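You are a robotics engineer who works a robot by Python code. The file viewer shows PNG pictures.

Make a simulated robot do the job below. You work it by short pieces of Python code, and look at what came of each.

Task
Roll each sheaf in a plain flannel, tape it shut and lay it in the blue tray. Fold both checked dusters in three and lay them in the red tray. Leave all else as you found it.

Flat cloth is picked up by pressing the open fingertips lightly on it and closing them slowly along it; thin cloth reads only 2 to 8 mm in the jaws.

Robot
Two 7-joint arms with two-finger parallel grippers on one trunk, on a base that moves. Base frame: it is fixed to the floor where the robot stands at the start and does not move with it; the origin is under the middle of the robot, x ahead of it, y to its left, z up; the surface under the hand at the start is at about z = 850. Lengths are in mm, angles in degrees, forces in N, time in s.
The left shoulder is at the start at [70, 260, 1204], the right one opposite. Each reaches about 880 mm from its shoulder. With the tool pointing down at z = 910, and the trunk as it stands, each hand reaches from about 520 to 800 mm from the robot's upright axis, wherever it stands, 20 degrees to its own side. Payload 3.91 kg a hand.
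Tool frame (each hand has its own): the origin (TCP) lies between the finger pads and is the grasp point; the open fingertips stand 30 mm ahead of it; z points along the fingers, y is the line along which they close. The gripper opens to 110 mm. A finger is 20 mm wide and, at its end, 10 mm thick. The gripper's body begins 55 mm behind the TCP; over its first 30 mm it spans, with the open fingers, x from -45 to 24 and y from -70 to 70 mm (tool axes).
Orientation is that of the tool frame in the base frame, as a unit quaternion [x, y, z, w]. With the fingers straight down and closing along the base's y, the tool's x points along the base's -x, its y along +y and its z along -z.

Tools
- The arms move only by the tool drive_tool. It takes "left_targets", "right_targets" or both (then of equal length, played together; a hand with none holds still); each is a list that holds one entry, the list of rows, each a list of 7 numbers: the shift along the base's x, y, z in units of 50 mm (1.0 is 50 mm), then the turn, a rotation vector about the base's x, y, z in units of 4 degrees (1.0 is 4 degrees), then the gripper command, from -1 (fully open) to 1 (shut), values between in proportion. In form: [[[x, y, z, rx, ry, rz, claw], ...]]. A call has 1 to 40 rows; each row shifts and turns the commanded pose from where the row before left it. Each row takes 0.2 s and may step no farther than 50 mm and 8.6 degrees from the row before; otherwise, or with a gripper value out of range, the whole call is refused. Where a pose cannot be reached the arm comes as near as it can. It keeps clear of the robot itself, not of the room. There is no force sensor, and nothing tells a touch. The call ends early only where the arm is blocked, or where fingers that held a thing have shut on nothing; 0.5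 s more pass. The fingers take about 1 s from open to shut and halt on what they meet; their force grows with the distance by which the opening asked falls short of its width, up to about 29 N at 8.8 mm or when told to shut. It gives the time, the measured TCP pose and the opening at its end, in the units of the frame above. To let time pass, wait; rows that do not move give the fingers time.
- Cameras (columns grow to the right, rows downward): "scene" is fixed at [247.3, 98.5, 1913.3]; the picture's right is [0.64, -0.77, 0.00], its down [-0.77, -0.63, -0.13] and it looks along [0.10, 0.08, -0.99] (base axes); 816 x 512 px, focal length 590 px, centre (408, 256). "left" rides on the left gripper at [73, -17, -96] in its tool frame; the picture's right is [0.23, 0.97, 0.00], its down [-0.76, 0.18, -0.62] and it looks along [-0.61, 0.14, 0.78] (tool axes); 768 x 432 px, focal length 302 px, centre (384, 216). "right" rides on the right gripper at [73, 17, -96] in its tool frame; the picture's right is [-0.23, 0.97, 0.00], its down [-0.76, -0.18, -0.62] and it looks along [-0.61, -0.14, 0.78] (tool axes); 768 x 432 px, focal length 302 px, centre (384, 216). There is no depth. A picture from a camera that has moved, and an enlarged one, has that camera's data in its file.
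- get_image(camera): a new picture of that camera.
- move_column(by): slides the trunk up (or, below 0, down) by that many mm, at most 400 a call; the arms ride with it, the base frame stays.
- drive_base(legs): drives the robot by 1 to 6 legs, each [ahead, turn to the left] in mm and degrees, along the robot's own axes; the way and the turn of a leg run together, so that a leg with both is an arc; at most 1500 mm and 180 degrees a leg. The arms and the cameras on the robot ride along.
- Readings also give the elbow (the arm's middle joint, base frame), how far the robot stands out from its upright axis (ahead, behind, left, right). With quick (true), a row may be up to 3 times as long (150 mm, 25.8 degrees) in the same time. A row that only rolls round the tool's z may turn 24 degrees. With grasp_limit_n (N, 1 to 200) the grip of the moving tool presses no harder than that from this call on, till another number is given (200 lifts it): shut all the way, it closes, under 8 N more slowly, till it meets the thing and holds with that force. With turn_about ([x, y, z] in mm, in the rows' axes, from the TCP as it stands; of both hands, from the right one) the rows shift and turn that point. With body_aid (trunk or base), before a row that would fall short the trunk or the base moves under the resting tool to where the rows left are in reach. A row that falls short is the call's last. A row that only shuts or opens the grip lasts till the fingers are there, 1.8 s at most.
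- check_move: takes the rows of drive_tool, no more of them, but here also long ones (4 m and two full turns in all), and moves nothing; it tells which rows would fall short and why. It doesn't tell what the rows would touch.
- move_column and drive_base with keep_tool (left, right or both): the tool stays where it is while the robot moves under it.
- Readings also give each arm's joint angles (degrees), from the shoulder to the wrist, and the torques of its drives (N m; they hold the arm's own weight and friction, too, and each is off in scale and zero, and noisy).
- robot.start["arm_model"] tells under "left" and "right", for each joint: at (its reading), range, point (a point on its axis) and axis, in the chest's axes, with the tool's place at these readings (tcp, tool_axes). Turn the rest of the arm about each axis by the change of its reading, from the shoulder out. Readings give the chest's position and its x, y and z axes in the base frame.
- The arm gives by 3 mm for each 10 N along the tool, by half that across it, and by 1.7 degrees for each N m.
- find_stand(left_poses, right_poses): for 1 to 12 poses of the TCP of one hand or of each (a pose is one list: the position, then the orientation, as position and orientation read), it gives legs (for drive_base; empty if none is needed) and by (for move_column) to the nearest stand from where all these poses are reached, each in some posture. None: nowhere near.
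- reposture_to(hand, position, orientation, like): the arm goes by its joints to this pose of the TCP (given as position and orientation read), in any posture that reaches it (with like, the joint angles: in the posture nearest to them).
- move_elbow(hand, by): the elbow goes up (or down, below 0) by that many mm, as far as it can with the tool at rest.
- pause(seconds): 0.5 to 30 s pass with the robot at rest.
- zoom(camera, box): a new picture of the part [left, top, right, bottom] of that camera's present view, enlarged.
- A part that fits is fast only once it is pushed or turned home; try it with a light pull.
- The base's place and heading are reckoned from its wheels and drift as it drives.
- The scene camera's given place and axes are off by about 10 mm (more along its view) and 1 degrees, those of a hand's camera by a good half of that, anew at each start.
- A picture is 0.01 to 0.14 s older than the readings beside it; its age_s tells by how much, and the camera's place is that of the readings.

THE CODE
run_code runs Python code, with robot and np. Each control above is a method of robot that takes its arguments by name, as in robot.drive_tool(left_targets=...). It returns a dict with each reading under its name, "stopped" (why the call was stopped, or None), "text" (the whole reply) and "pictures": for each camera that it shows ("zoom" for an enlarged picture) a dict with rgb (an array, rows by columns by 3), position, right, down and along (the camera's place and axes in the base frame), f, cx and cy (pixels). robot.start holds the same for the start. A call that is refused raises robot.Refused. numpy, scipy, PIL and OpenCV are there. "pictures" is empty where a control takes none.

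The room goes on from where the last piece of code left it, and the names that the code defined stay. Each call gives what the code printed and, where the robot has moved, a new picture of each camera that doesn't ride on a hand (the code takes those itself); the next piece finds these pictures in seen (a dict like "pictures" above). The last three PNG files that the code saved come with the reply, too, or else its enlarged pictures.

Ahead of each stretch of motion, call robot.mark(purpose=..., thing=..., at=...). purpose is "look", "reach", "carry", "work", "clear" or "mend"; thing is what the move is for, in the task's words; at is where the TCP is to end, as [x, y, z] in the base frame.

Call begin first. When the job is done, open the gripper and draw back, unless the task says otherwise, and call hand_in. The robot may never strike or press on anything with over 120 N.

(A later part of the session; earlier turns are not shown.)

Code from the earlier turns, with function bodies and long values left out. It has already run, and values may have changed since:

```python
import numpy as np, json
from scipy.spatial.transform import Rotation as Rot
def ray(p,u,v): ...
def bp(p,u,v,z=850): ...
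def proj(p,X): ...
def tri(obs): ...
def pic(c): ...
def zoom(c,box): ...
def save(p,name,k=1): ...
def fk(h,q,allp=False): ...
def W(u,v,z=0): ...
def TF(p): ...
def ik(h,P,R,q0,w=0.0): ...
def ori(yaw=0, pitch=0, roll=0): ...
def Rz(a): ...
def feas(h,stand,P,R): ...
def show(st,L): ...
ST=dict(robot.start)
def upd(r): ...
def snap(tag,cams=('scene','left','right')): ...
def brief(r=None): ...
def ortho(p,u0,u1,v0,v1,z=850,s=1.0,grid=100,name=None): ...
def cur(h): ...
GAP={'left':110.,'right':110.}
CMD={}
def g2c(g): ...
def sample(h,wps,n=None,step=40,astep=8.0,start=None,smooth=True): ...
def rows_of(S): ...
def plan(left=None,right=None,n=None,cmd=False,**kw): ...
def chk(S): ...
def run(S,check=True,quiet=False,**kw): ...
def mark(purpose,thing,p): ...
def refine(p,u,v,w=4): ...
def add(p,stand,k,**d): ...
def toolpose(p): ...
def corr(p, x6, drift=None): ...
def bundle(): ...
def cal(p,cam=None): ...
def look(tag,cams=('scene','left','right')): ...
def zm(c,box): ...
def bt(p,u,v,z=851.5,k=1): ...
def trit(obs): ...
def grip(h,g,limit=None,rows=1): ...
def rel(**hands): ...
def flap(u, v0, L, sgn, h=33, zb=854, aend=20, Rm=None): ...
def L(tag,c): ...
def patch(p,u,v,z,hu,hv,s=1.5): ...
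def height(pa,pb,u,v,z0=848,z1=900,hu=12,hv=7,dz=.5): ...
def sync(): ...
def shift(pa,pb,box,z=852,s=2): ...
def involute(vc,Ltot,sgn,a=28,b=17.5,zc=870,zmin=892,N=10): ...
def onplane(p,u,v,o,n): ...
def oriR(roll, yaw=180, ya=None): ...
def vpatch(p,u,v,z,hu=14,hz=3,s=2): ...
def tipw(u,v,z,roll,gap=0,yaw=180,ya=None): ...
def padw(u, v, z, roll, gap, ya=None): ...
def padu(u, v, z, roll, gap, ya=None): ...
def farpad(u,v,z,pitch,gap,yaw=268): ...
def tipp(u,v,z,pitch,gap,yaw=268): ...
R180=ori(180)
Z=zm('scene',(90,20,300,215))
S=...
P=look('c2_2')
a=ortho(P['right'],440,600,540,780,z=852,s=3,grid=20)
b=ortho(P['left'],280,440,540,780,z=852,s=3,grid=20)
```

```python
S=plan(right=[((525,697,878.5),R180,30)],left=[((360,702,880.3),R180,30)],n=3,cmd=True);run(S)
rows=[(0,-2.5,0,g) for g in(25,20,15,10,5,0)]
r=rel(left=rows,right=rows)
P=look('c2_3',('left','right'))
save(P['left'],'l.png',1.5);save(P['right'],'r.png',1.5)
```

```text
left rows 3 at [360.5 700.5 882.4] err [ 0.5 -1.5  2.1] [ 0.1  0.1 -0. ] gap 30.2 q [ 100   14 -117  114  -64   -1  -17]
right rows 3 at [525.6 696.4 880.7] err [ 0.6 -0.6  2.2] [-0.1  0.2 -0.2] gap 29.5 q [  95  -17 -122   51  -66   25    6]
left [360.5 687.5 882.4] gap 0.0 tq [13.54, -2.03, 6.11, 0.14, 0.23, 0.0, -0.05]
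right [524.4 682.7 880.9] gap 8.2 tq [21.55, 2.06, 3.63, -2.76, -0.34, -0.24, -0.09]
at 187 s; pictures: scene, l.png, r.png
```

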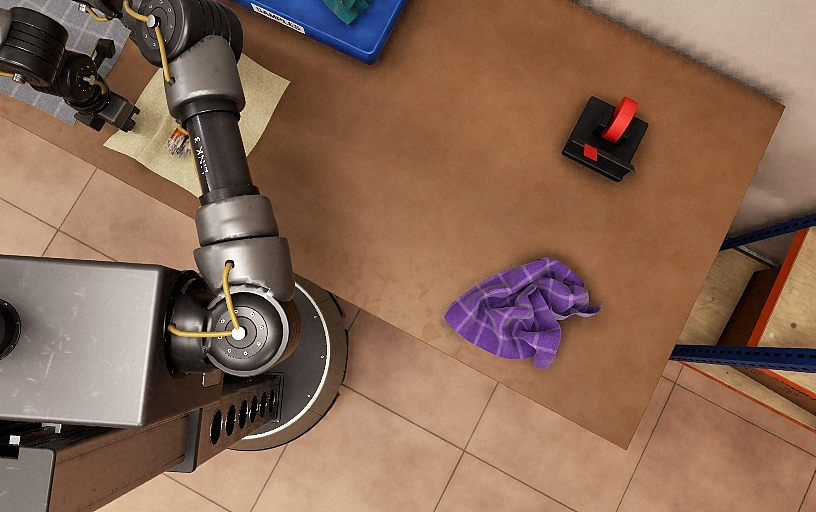

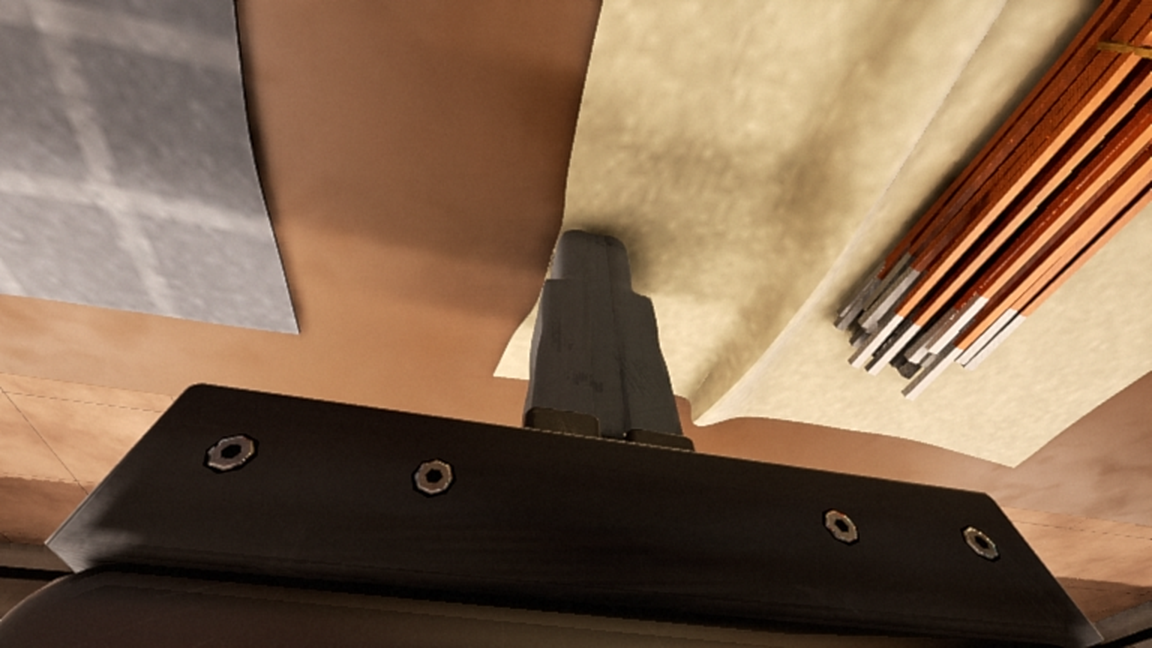

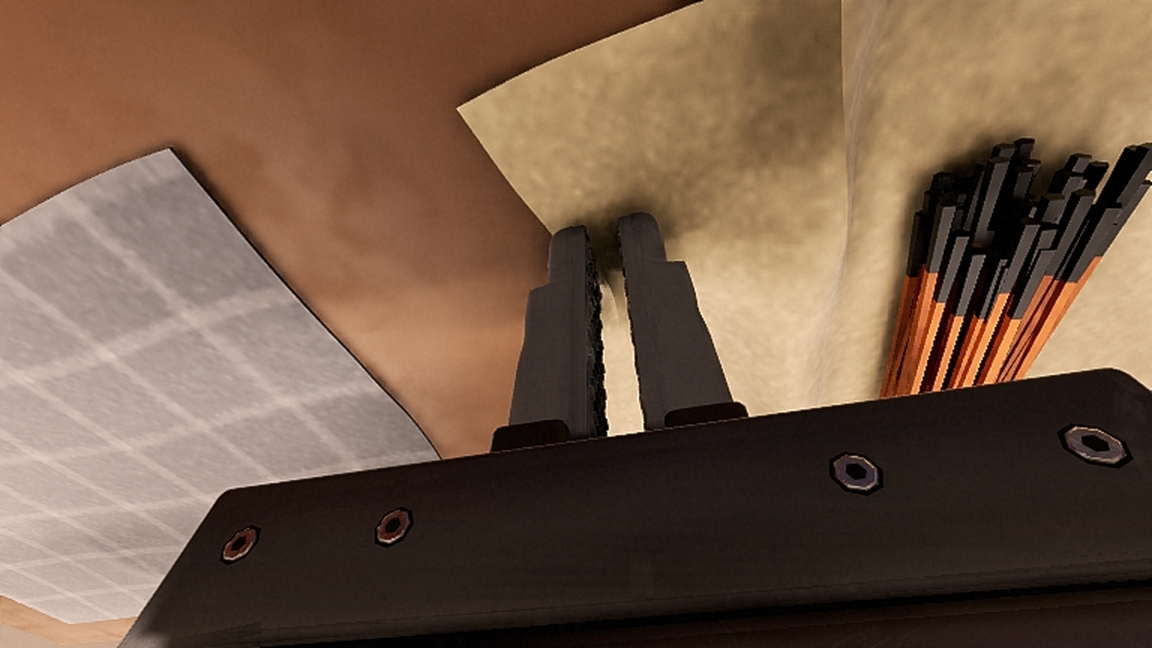

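```python
zr=zm('right',(340,110,480,230));zl=zm('left',(330,120,470,240))
save(zr,'r.png');save(zl,'l.png')
a=ortho(P['right'],440,600,540,780,z=852,s=3,grid=20);b=ortho(P['left'],280,440,540,780,z=852,s=3,grid=20)
save(np.vstack([a,b]),'o.png');brief()
for h in('left','right'):print(np.round(cur(h)[1],4))
```

```text
t 187.4 stopped None base [-76.2, 409.5, 36.4] chest 1202.6
  left uvz [360.5 687.5 882.4] gap 0.0 q [ 100   12 -116  114  -64   -1  -14]
  right uvz [524.4 682.7 880.9] gap 8.2 q [  95  -13 -120   57  -66   21    8]
[[ 1.  0.  0.]
 [ 0. -1.  0.]
 [ 0. -0. -1.]]
[[ 1. -0.  0.]
 [-0. -1.  0.]
 [ 0. -0. -1.]]
at 187 s; pictures: r.png, l.png, o.png
```

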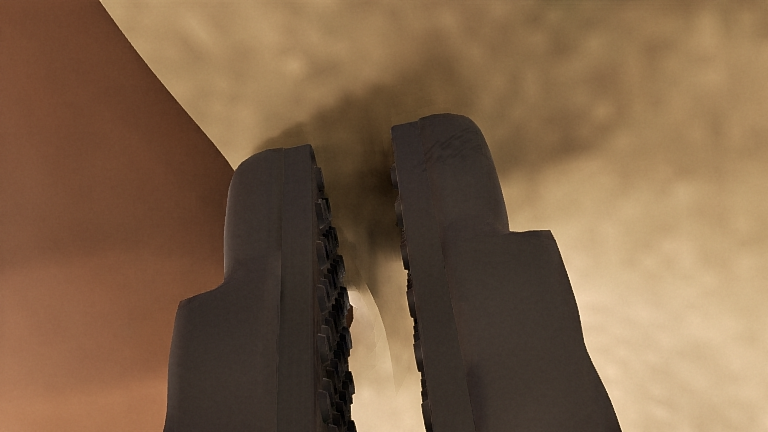

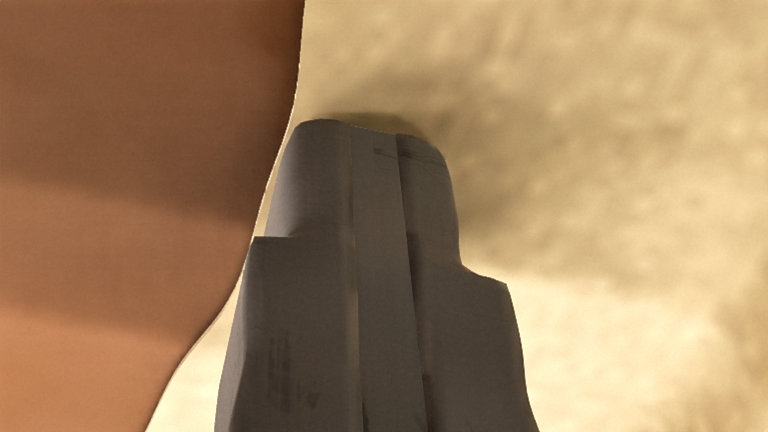

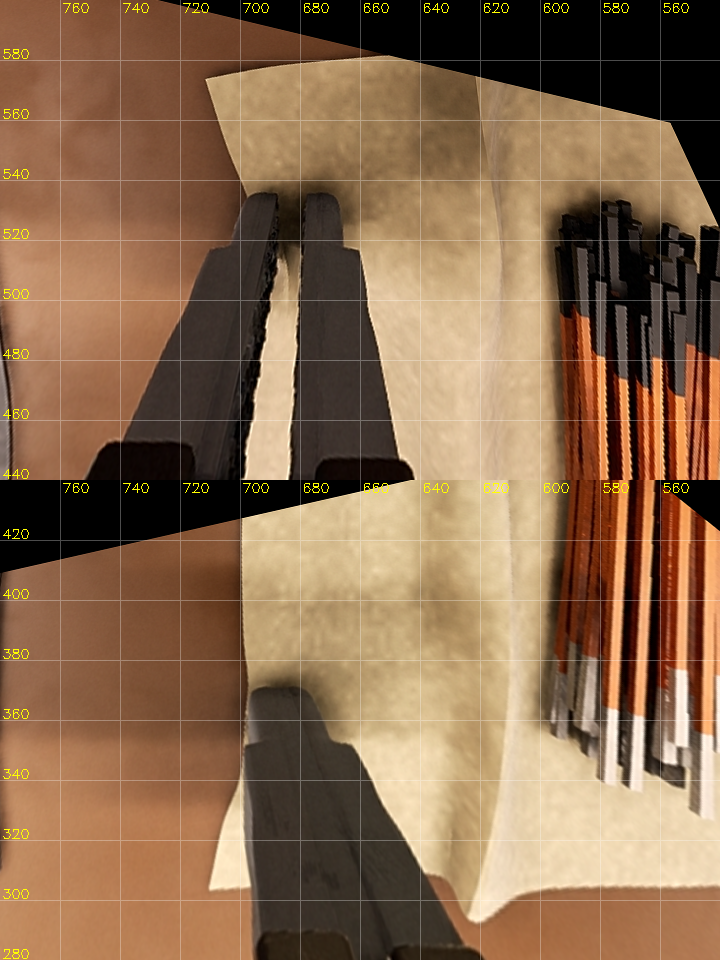

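```python
mark('mend','cream flannel, left edge',(360,671,879))
S=plan(left=[((360,687,891),R180,0)],n=1,cmd=True)
S2=plan(left=[((360,687,891),R180,0)],n=1,cmd=True)
r=rel(left=[(0,0,10,0),(0,-7,4,20),(0,-8,0,42),(0,0,-4,42),(0,0,-6,42),(0,0,-5.3,42)])
P=look('c2_4',('left',));save(P['left'],'l.png',1.5)
b=ortho(P['left'],280,440,540,780,z=852,s=3,grid=20,name='o.png');print(CMD['left'][0])
```

```text
left [360.1 671.5 882.1] gap 41.8 tq [12.76, -0.98, 5.51, -0.63, 0.15, -0.11, -0.09]
[360. 672. 879.]
at 189 s; pictures: scene, l.png, o.png
```

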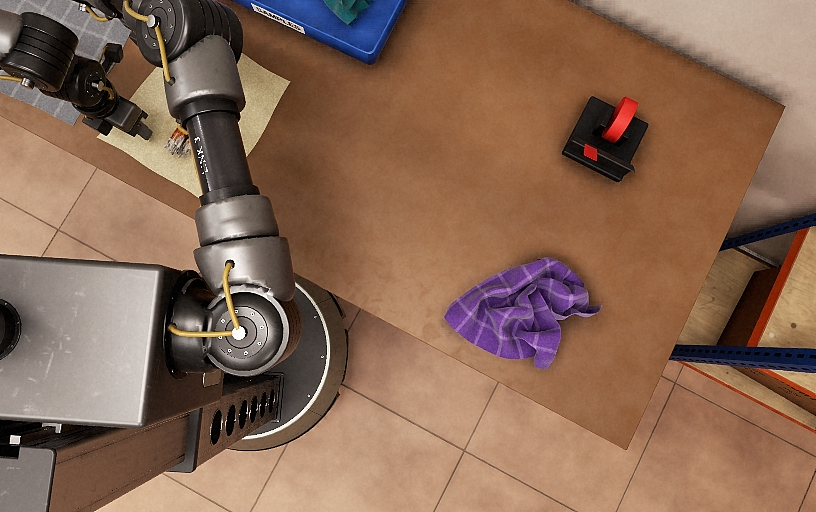

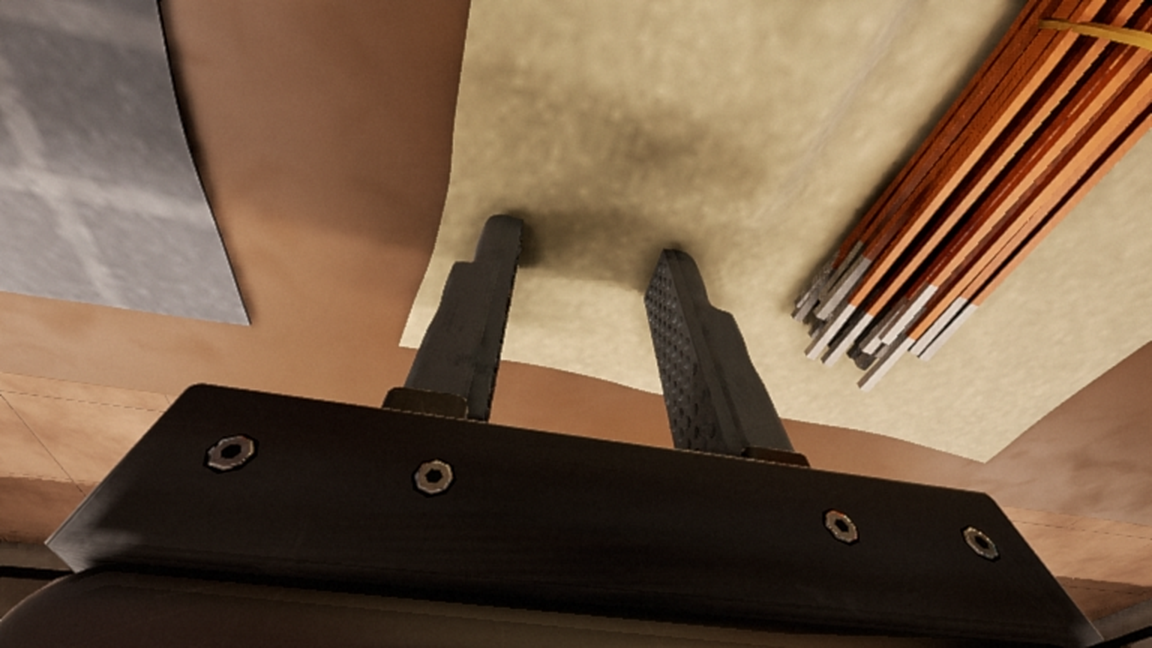

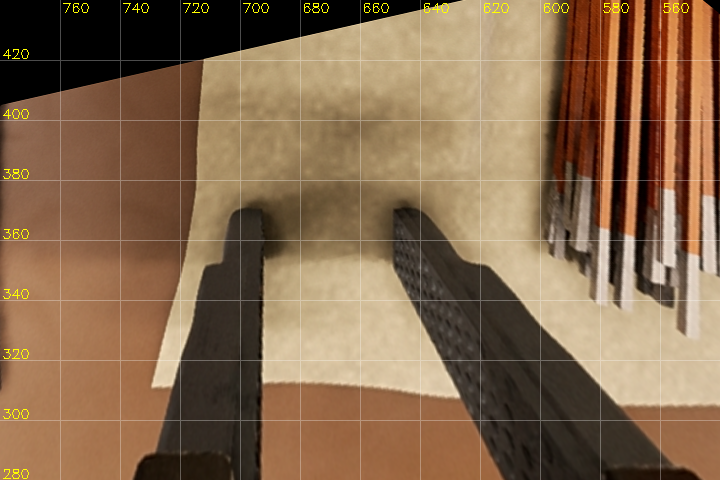

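```python
mark('mend','cream flannel, left edge',(360,692,879))
r=rel(left=[(0,0,8,42),(0,20,0,38),(0,0,-4,38),(0,0,-4,38)])
P=look('c2_5',('left',));save(P['left'],'l.png',1.5)
b=ortho(P['left'],280,440,540,780,z=852,s=3,grid=20,name='o.png');print(CMD['left'][0],np.round(Rot.from_matrix(cur('left')[1]@R180.T).as_rotvec(degrees=True),2))
```

```text
left [360.2 691.6 882.2] gap 37.7 tq [13.71, -1.38, 6.35, -0.62, 0.4, -0.17, -0.04]
[360. 692. 879.] [ 0.21 -0.25  0.21]
at 190 s; pictures: scene, l.png, o.png
```

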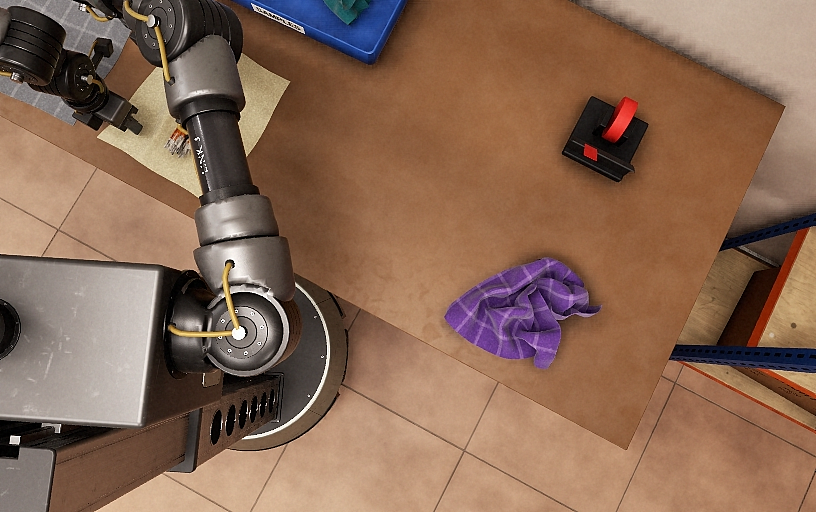

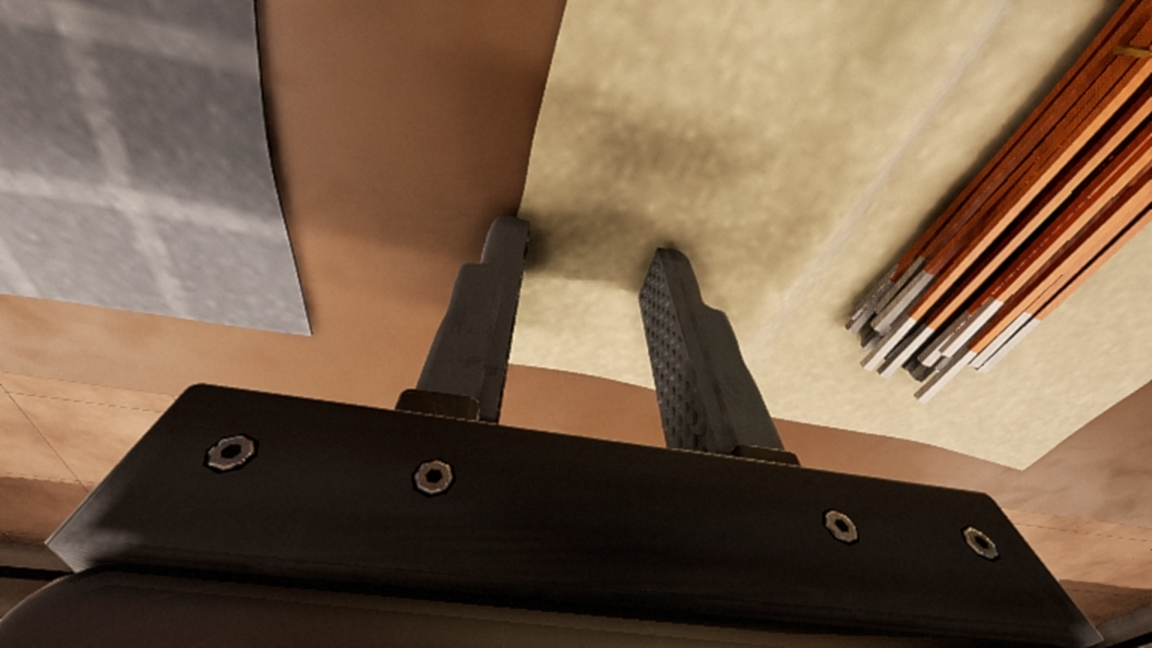

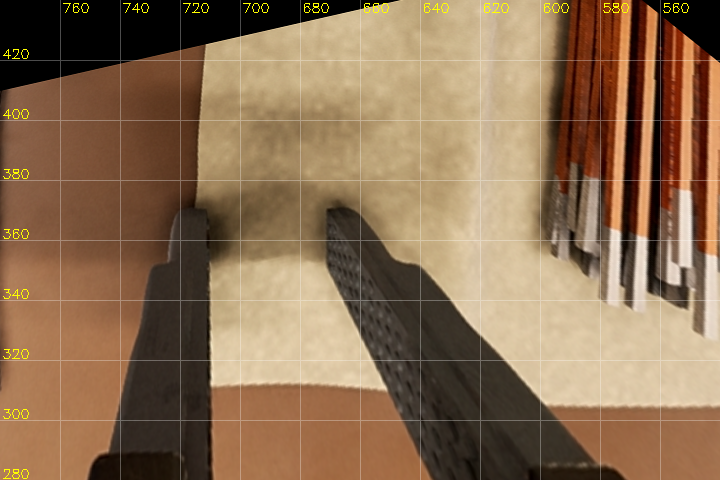

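```python
r=rel(left=[(0,-1,0,g) for g in(34,30,26,22)])
P=look('c2_6',('left',));save(zm('left',(300,90,500,260)),'l.png')
b=ortho(P['left'],280,440,540,780,z=852,s=3,grid=20,name='o.png');print(CMD['left'][0],np.round(Rot.from_matrix(cur('left')[1]@R180.T).as_rotvec(degrees=True),2))
```

```text
left [360.7 688.8 882.2] gap 22.1 tq [12.66, -2.21, 6.68, 0.21, 0.47, -0.05, -0.01]
[360. 688. 879.] [ 0.44 -0.16  0.21]
at 191 s; pictures: scene, l.png, o.png
```

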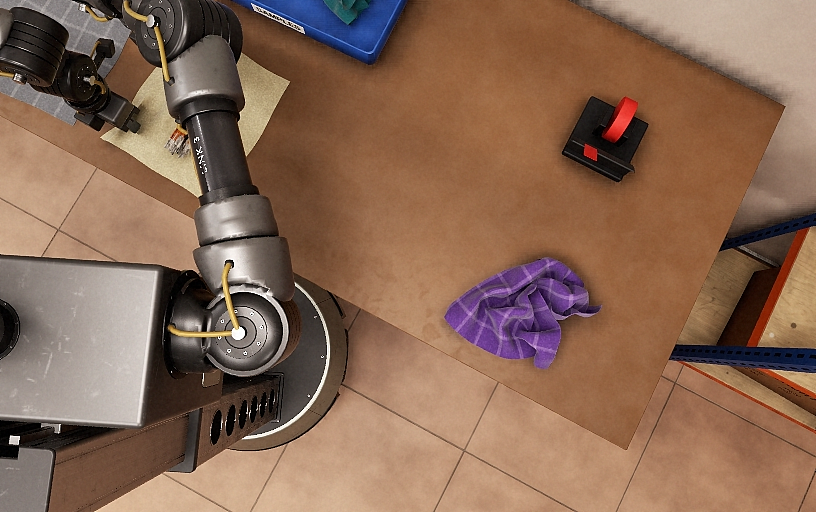

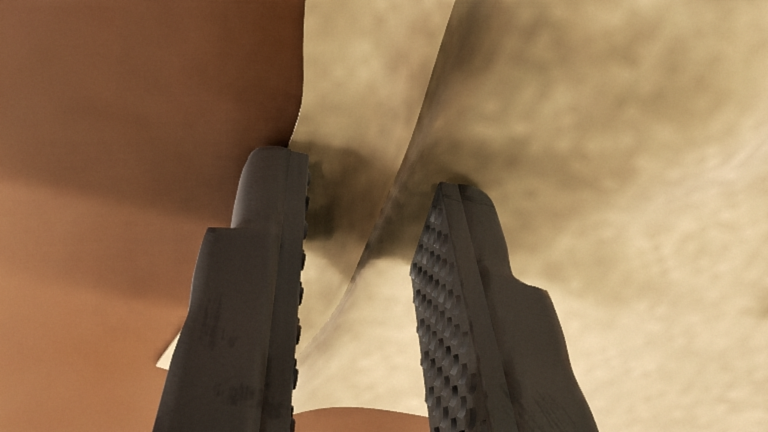

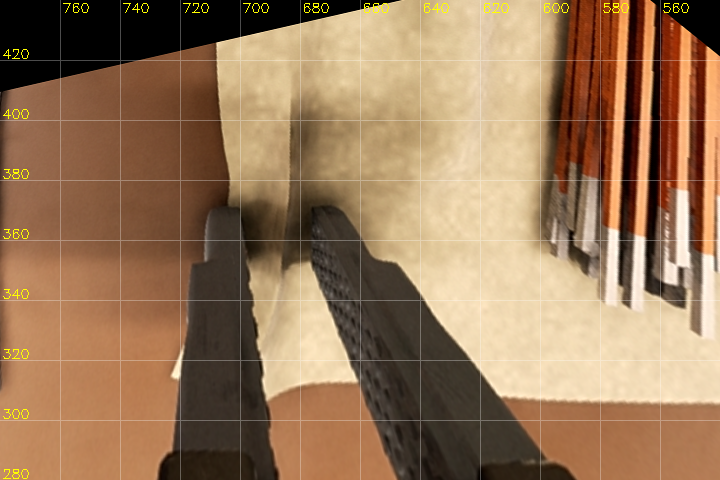

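```python
r=rel(left=[(0,-2.5,0,g) for g in(17,11,5,0)])
print(ST['right_finger_gap'])
mark('work','cream flannel over the orange sheaf',(442,675,915))
S=plan(right=[((525,680,892),R180,0),((525,674,915),R180,0)],left=[((360,677,892),R180,0),((360,670,915),R180,0)],n=4,cmd=True);run(S)
P=look('c2_7',('left','right'))
save(P['left'],'l.png',1.5);save(P['right'],'r.png',1.5)
```

```text
left [360.8 678.8 882.2] gap 2.6 tq [12.83, -0.84, 6.5, -0.48, 0.6, -0.01, -0.08]
7.9
left rows 4 at [360.8 670.  915.6] err [0.8 0.  0.6] [0.  0.2 0.2] gap 2.6 q [ 103   10 -113  116  -66    3  -10]
right rows 4 at [525.3 674.  915.6] err [ 0.3 -0.   0.6] [-0.1 -0.2 -0.2] gap 7.9 q [  99  -11 -117   62  -68   21   10]
at 194 s; pictures: scene, l.png, r.png
```

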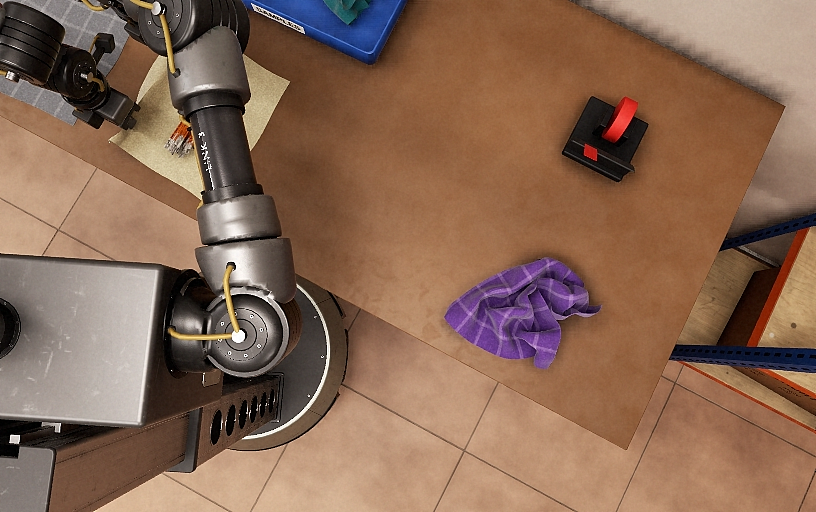

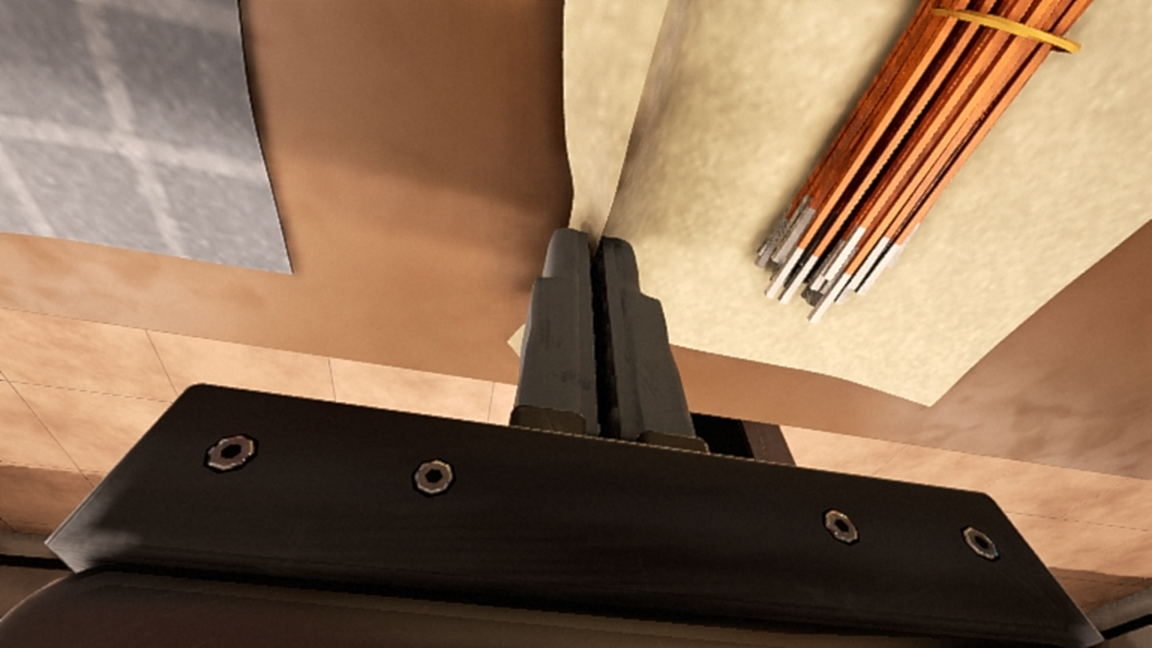

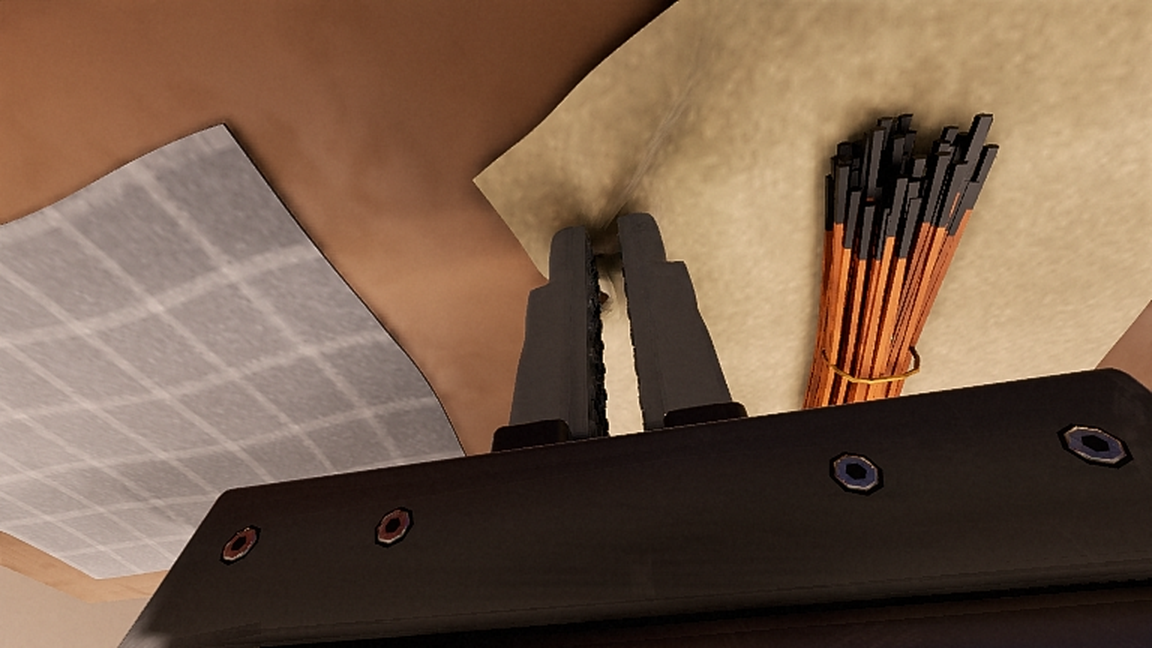

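```python
il=involute(577,99,1,zmin=891,N=24);ir=involute(577,118,1,zmin=877,N=24)
print(il.round(0).tolist());print(ir.round(0).tolist())
def res(path,z0,N):
    k=np.where(path[:,1]>z0)[0][0];p=path[k:];d=np.r_[0,np.cumsum(np.hypot(*np.diff(p,axis=0).T))];q=np.linspace(0,d[-1],N)
    return np.c_[np.interp(q,d,p[:,0]),np.interp(q,d,p[:,1])]
pl=res(il,900,9);pr=res(ir,903,9);print(np.c_[pl,pr].round(0))
def seq(h,pts): return [(CMD[h][0],CMD[h][1],GAP[h])]+[(np.array(p,float),R,g) for p,R,g in pts]
S={'left':seq('left',[((360,v,z+30),R180,0) for v,z in pl]),'right':seq('right',[((524,v,z+30),R180,0) for v,z in pr])}
print(chk(S))
```

```text
[[676.0, 853.0], [676.0, 861.0], [675.0, 869.0], [673.0, 877.0], [670.0, 884.0], [667.0, 892.0], [663.0, 899.0], [659.0, 905.0], [653.0, 912.0], [648.0, 917.0], [641.0, 922.0], [634.0, 926.0], [627.0, 929.0], [619.0, 931.0], [611.0, 933.0], [603.0, 933.0], [595.0, 932.0], [587.0, 930.0], [580.0, 927.0], [572.0, 923.0], [566.0, 918.0], [560.0, 913.0], [556.0, 906.0], [552.0, 899.0], [551.0, 891.0]]
[[695.0, 853.0], [694.0, 864.0], [693.0, 875.0], [690.0, 886.0], [686.0, 896.0], [681.0, 906.0], [675.0, 915.0], [668.0, 924.0], [660.0, 931.0], [651.0, 938.0], [642.0, 943.0], [631.0, 947.0], [621.0, 950.0], [610.0, 952.0], [599.0, 952.0], [588.0, 950.0], [577.0, 947.0], [567.0, 942.0], [558.0, 936.0], [550.0, 929.0], [543.0, 920.0], [537.0, 911.0], [533.0, 900.0], [531.0, 890.0], [532.0, 879.0]]
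[[659. 905. 681. 906.]
 [647. 918. 665. 926.]
 [632. 927. 644. 942.]
 [616. 932. 619. 950.]
 [599. 932. 593. 951.]
 [582. 928. 568. 943.]
 [568. 920. 548. 927.]
 [556. 907. 535. 904.]
 [551. 891. 532. 879.]]
every row is in reach
at 194 s; pictures: scene
```

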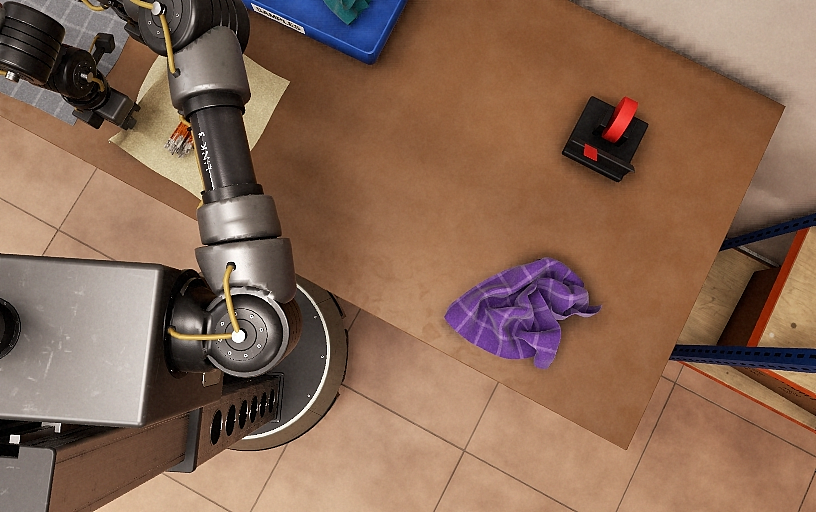

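```python
pr[0]=(670,907);pr[1]=(659,926);pr[2]=(641,941)
S={'left':seq('left',[((360,v,z+30),R180,0) for v,z in pl]),'right':seq('right',[((524,v,z+30),R180,0) for v,z in pr])}
mark('work','cream flannel over the orange sheaf',(442,541,915))
run(S)
P=look('c2_8',('left','right'))
save(P['left'],'l.png',1.5);save(P['right'],'r.png',1.5)
Z=zm('scene',(90,20,300,215));a=ortho(Z,270,620,430,760,z=870,s=2.5,grid=50,name='o.png')
```

```text
left rows 9 at [360.8 550.6 921.5] err [ 0.8 -0.   0.6] [0.  0.2 0.2] gap 2.6 q [ 103   -7 -109  112  -66    5    3]
right rows 9 at [524.3 532.5 908.5] err [ 0.3  0.1 -0.1] [-0.2  0.3 -0.2] gap 7.9 q [ 101   12 -114   97  -67    8   19]
at 196 s; pictures: scene, l.png, r.png, o.png
```

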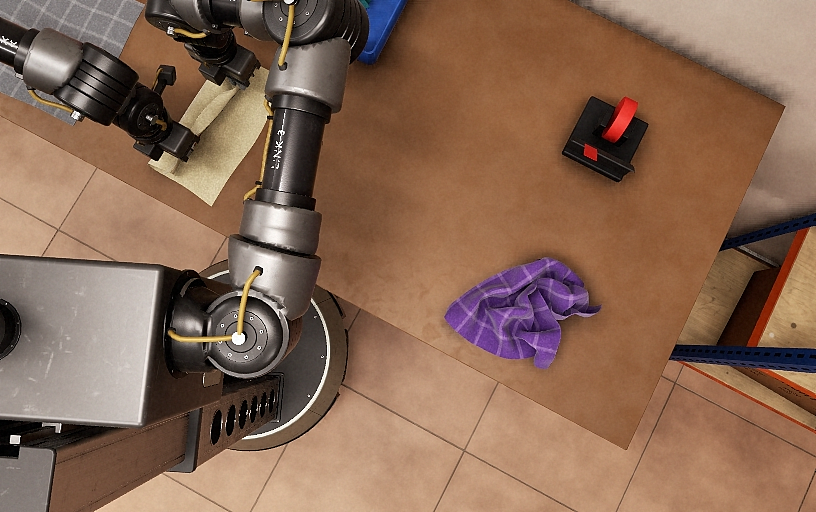

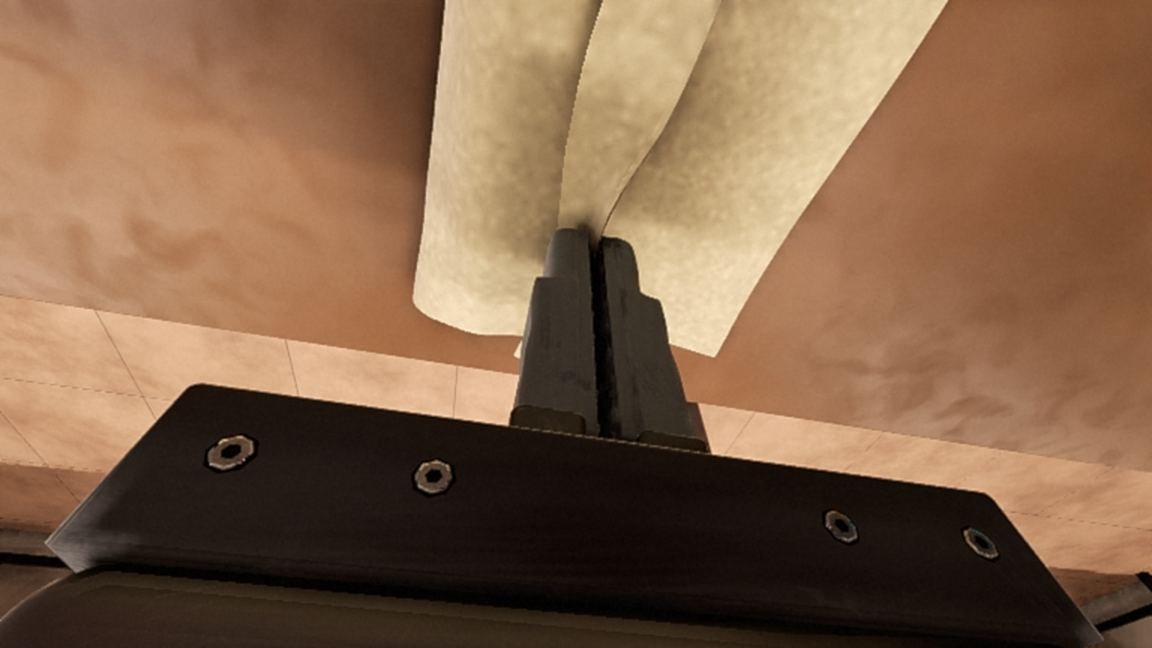

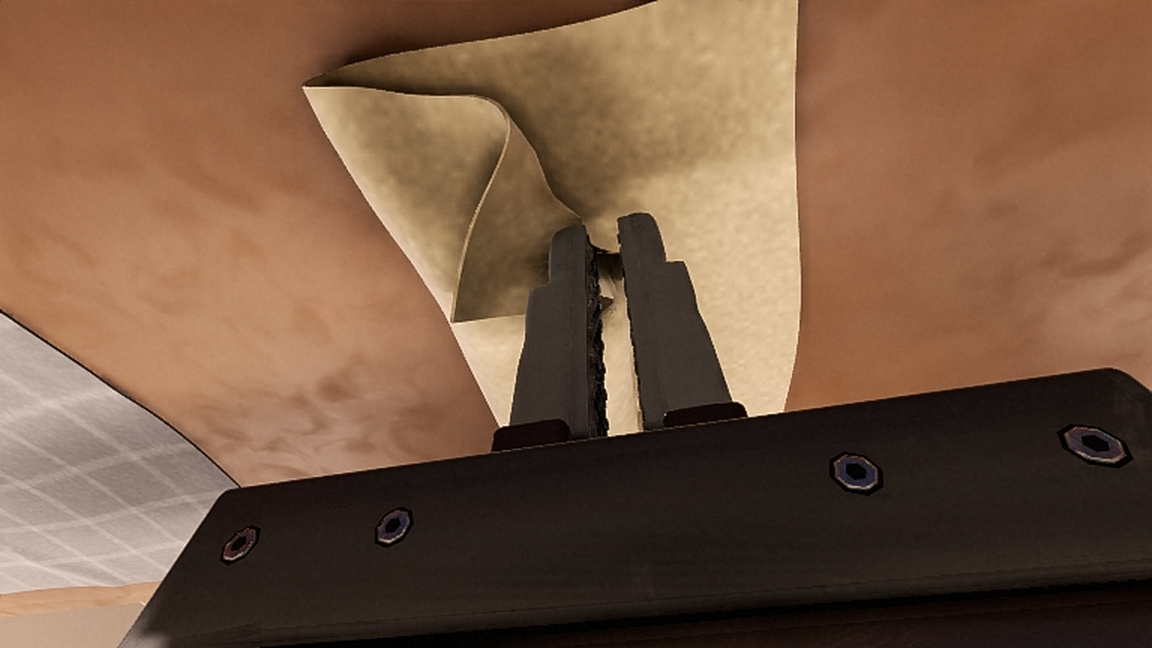

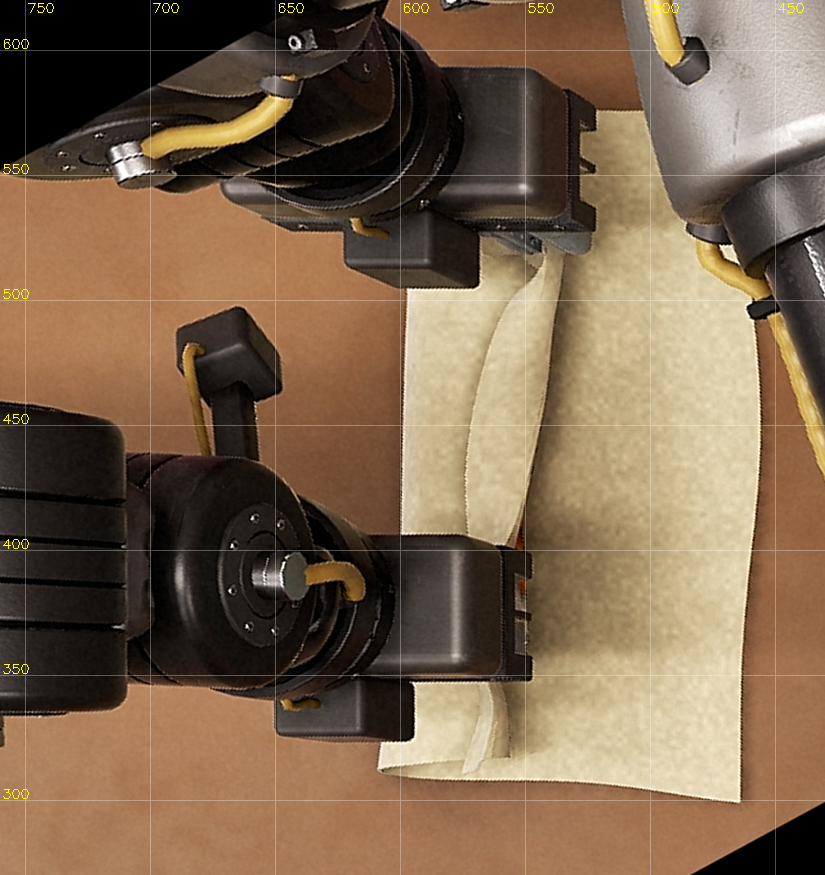

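```python
a=ortho(P['right'],440,600,420,660,z=852,s=3,grid=20);b=ortho(P['left'],280,440,420,660,z=852,s=3,grid=20)
save(np.vstack([a,b]),'o0.png')
mark('reach','cream flannel, right edge',(442,482,879))
S={'left':seq('left',[((360,548,921),R180,10),((360,542,921),R180,22),((360,533,920),R180,32),((360,516,916),R180,32),((360,498,908),R180,32),((360,485.5,897),R180,32)]),
   'right':seq('right',[((524,531,909),R180,12),((524,525,909),R180,22),((524,517,909),R180,32),((524,504,908),R180,32),((525,490,904),R180,32),((525,480,897),R180,32)])}
print(chk(S));run(S)
P=look('c2_9',('left','right'))
save(P['left'],'l.png',1.5);save(P['right'],'r.png',1.5)
a=ortho(P['right'],440,600,420,660,z=852,s=3,grid=20);b=ortho(P['left'],280,440,420,660,z=852,s=3,grid=20)
save(np.vstack([a,b]),'o.png')
```

```text
every row is in reach
left rows 6 at [360.1 485.3 897.4] err [ 0.1 -0.2  0.4] [0.1 0.2 0.2] gap 32.2 q [ 100  -17 -109  104  -67    4    6]
right rows 6 at [525.8 479.6 896.9] err [ 0.8 -0.4 -0.1] [-0.2  0.3 -0.2] gap 31.9 q [ 101   20 -116  105  -66    4   19]
at 198 s; pictures: scene, l.png, r.png, o.png
```

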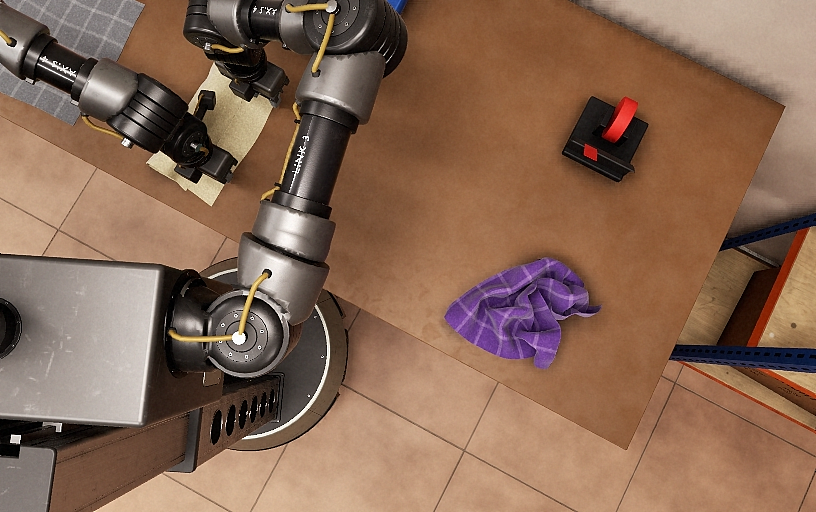

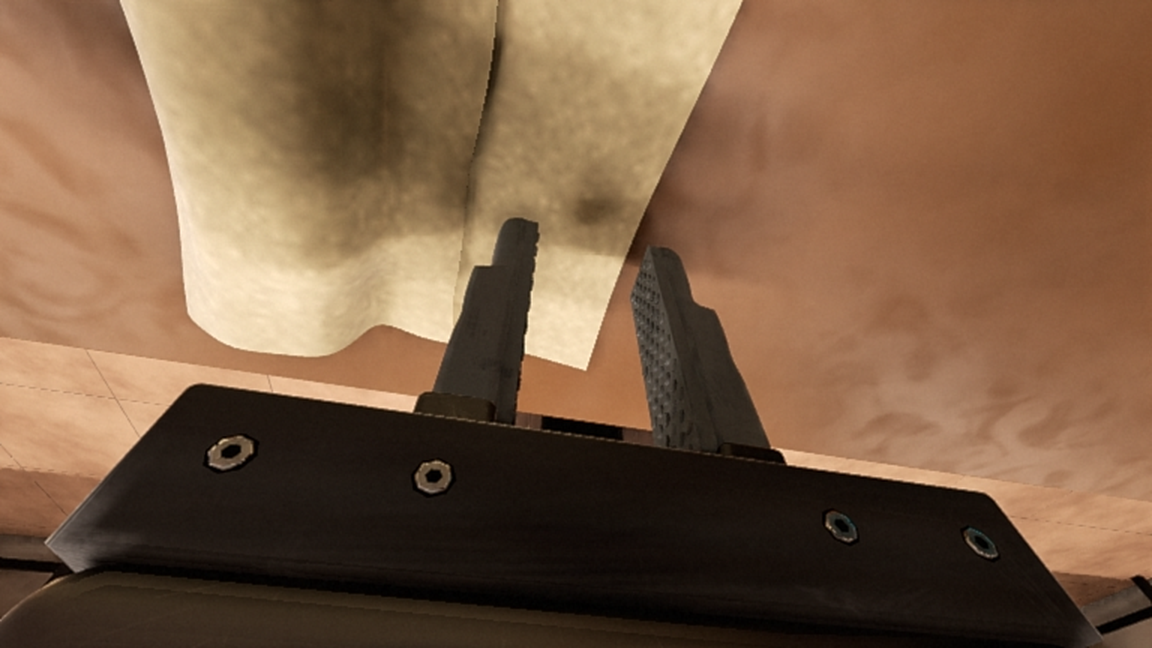

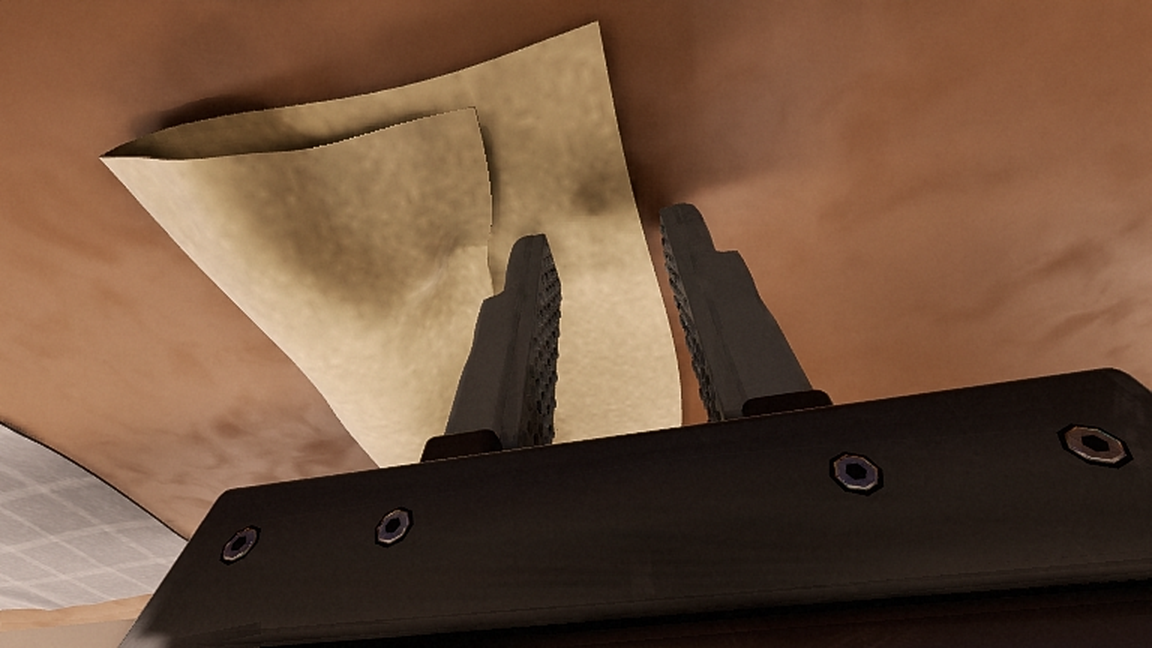

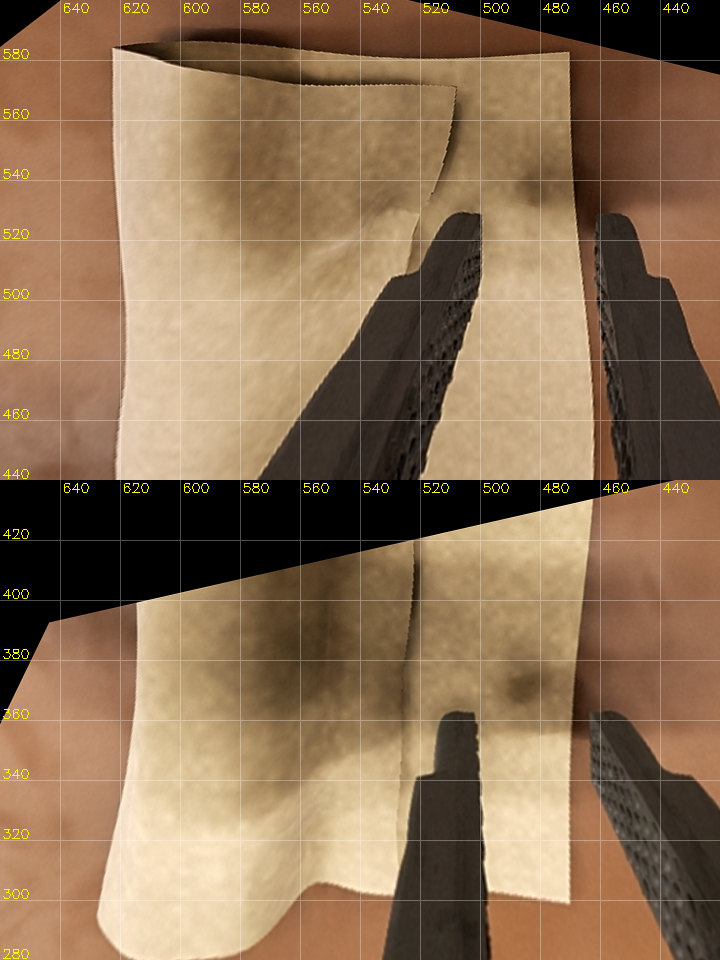

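```python
S={'left':seq('left',[((360,488.5,890),R180,31),((360,489.7,883.5),R180,31),((360,489.7,879),R180,31)]),
   'right':seq('right',[((525,486,890),R180,31),((525,488.5,882.5),R180,31),((525,488.5,877.8),R180,31)])}
run(S)
rows=[(0,1,0,g) for g in(27,23,19)]
r=rel(left=rows,right=rows)
P=look('c2_10',('left','right'))
save(np.vstack([zm('right',(300,70,500,240))['rgb'],zm('left',(300,90,500,260))['rgb']]),'l.png')
a=ortho(P['right'],440,600,420,660,z=852,s=3,grid=20);b=ortho(P['left'],280,440,420,660,z=852,s=3,grid=20)
save(np.vstack([a,b]),'o.png')
```

```text
left rows 3 at [360.3 488.9 882. ] err [ 0.3 -0.8  3. ] [-0.1  0.   0.2] gap 29.3 q [  98  -16 -110  104  -66    2    5]
right rows 3 at [525.1 488.4 880.8] err [ 0.1 -0.1  3. ] [-0.3  0.  -0.2] gap 29.3 q [  99   18 -117  103  -65    3   18]
left [360.1 490.3 882.1] gap 18.5 tq [11.5, 2.46, 5.08, -0.18, -0.54, 0.05, -0.07]
right [525.1 489.6 880.9] gap 19.2 tq [18.76, -0.13, 6.1, -1.25, 0.55, -0.24, -0.11]
at 200 s; pictures: scene, l.png, o.png
```

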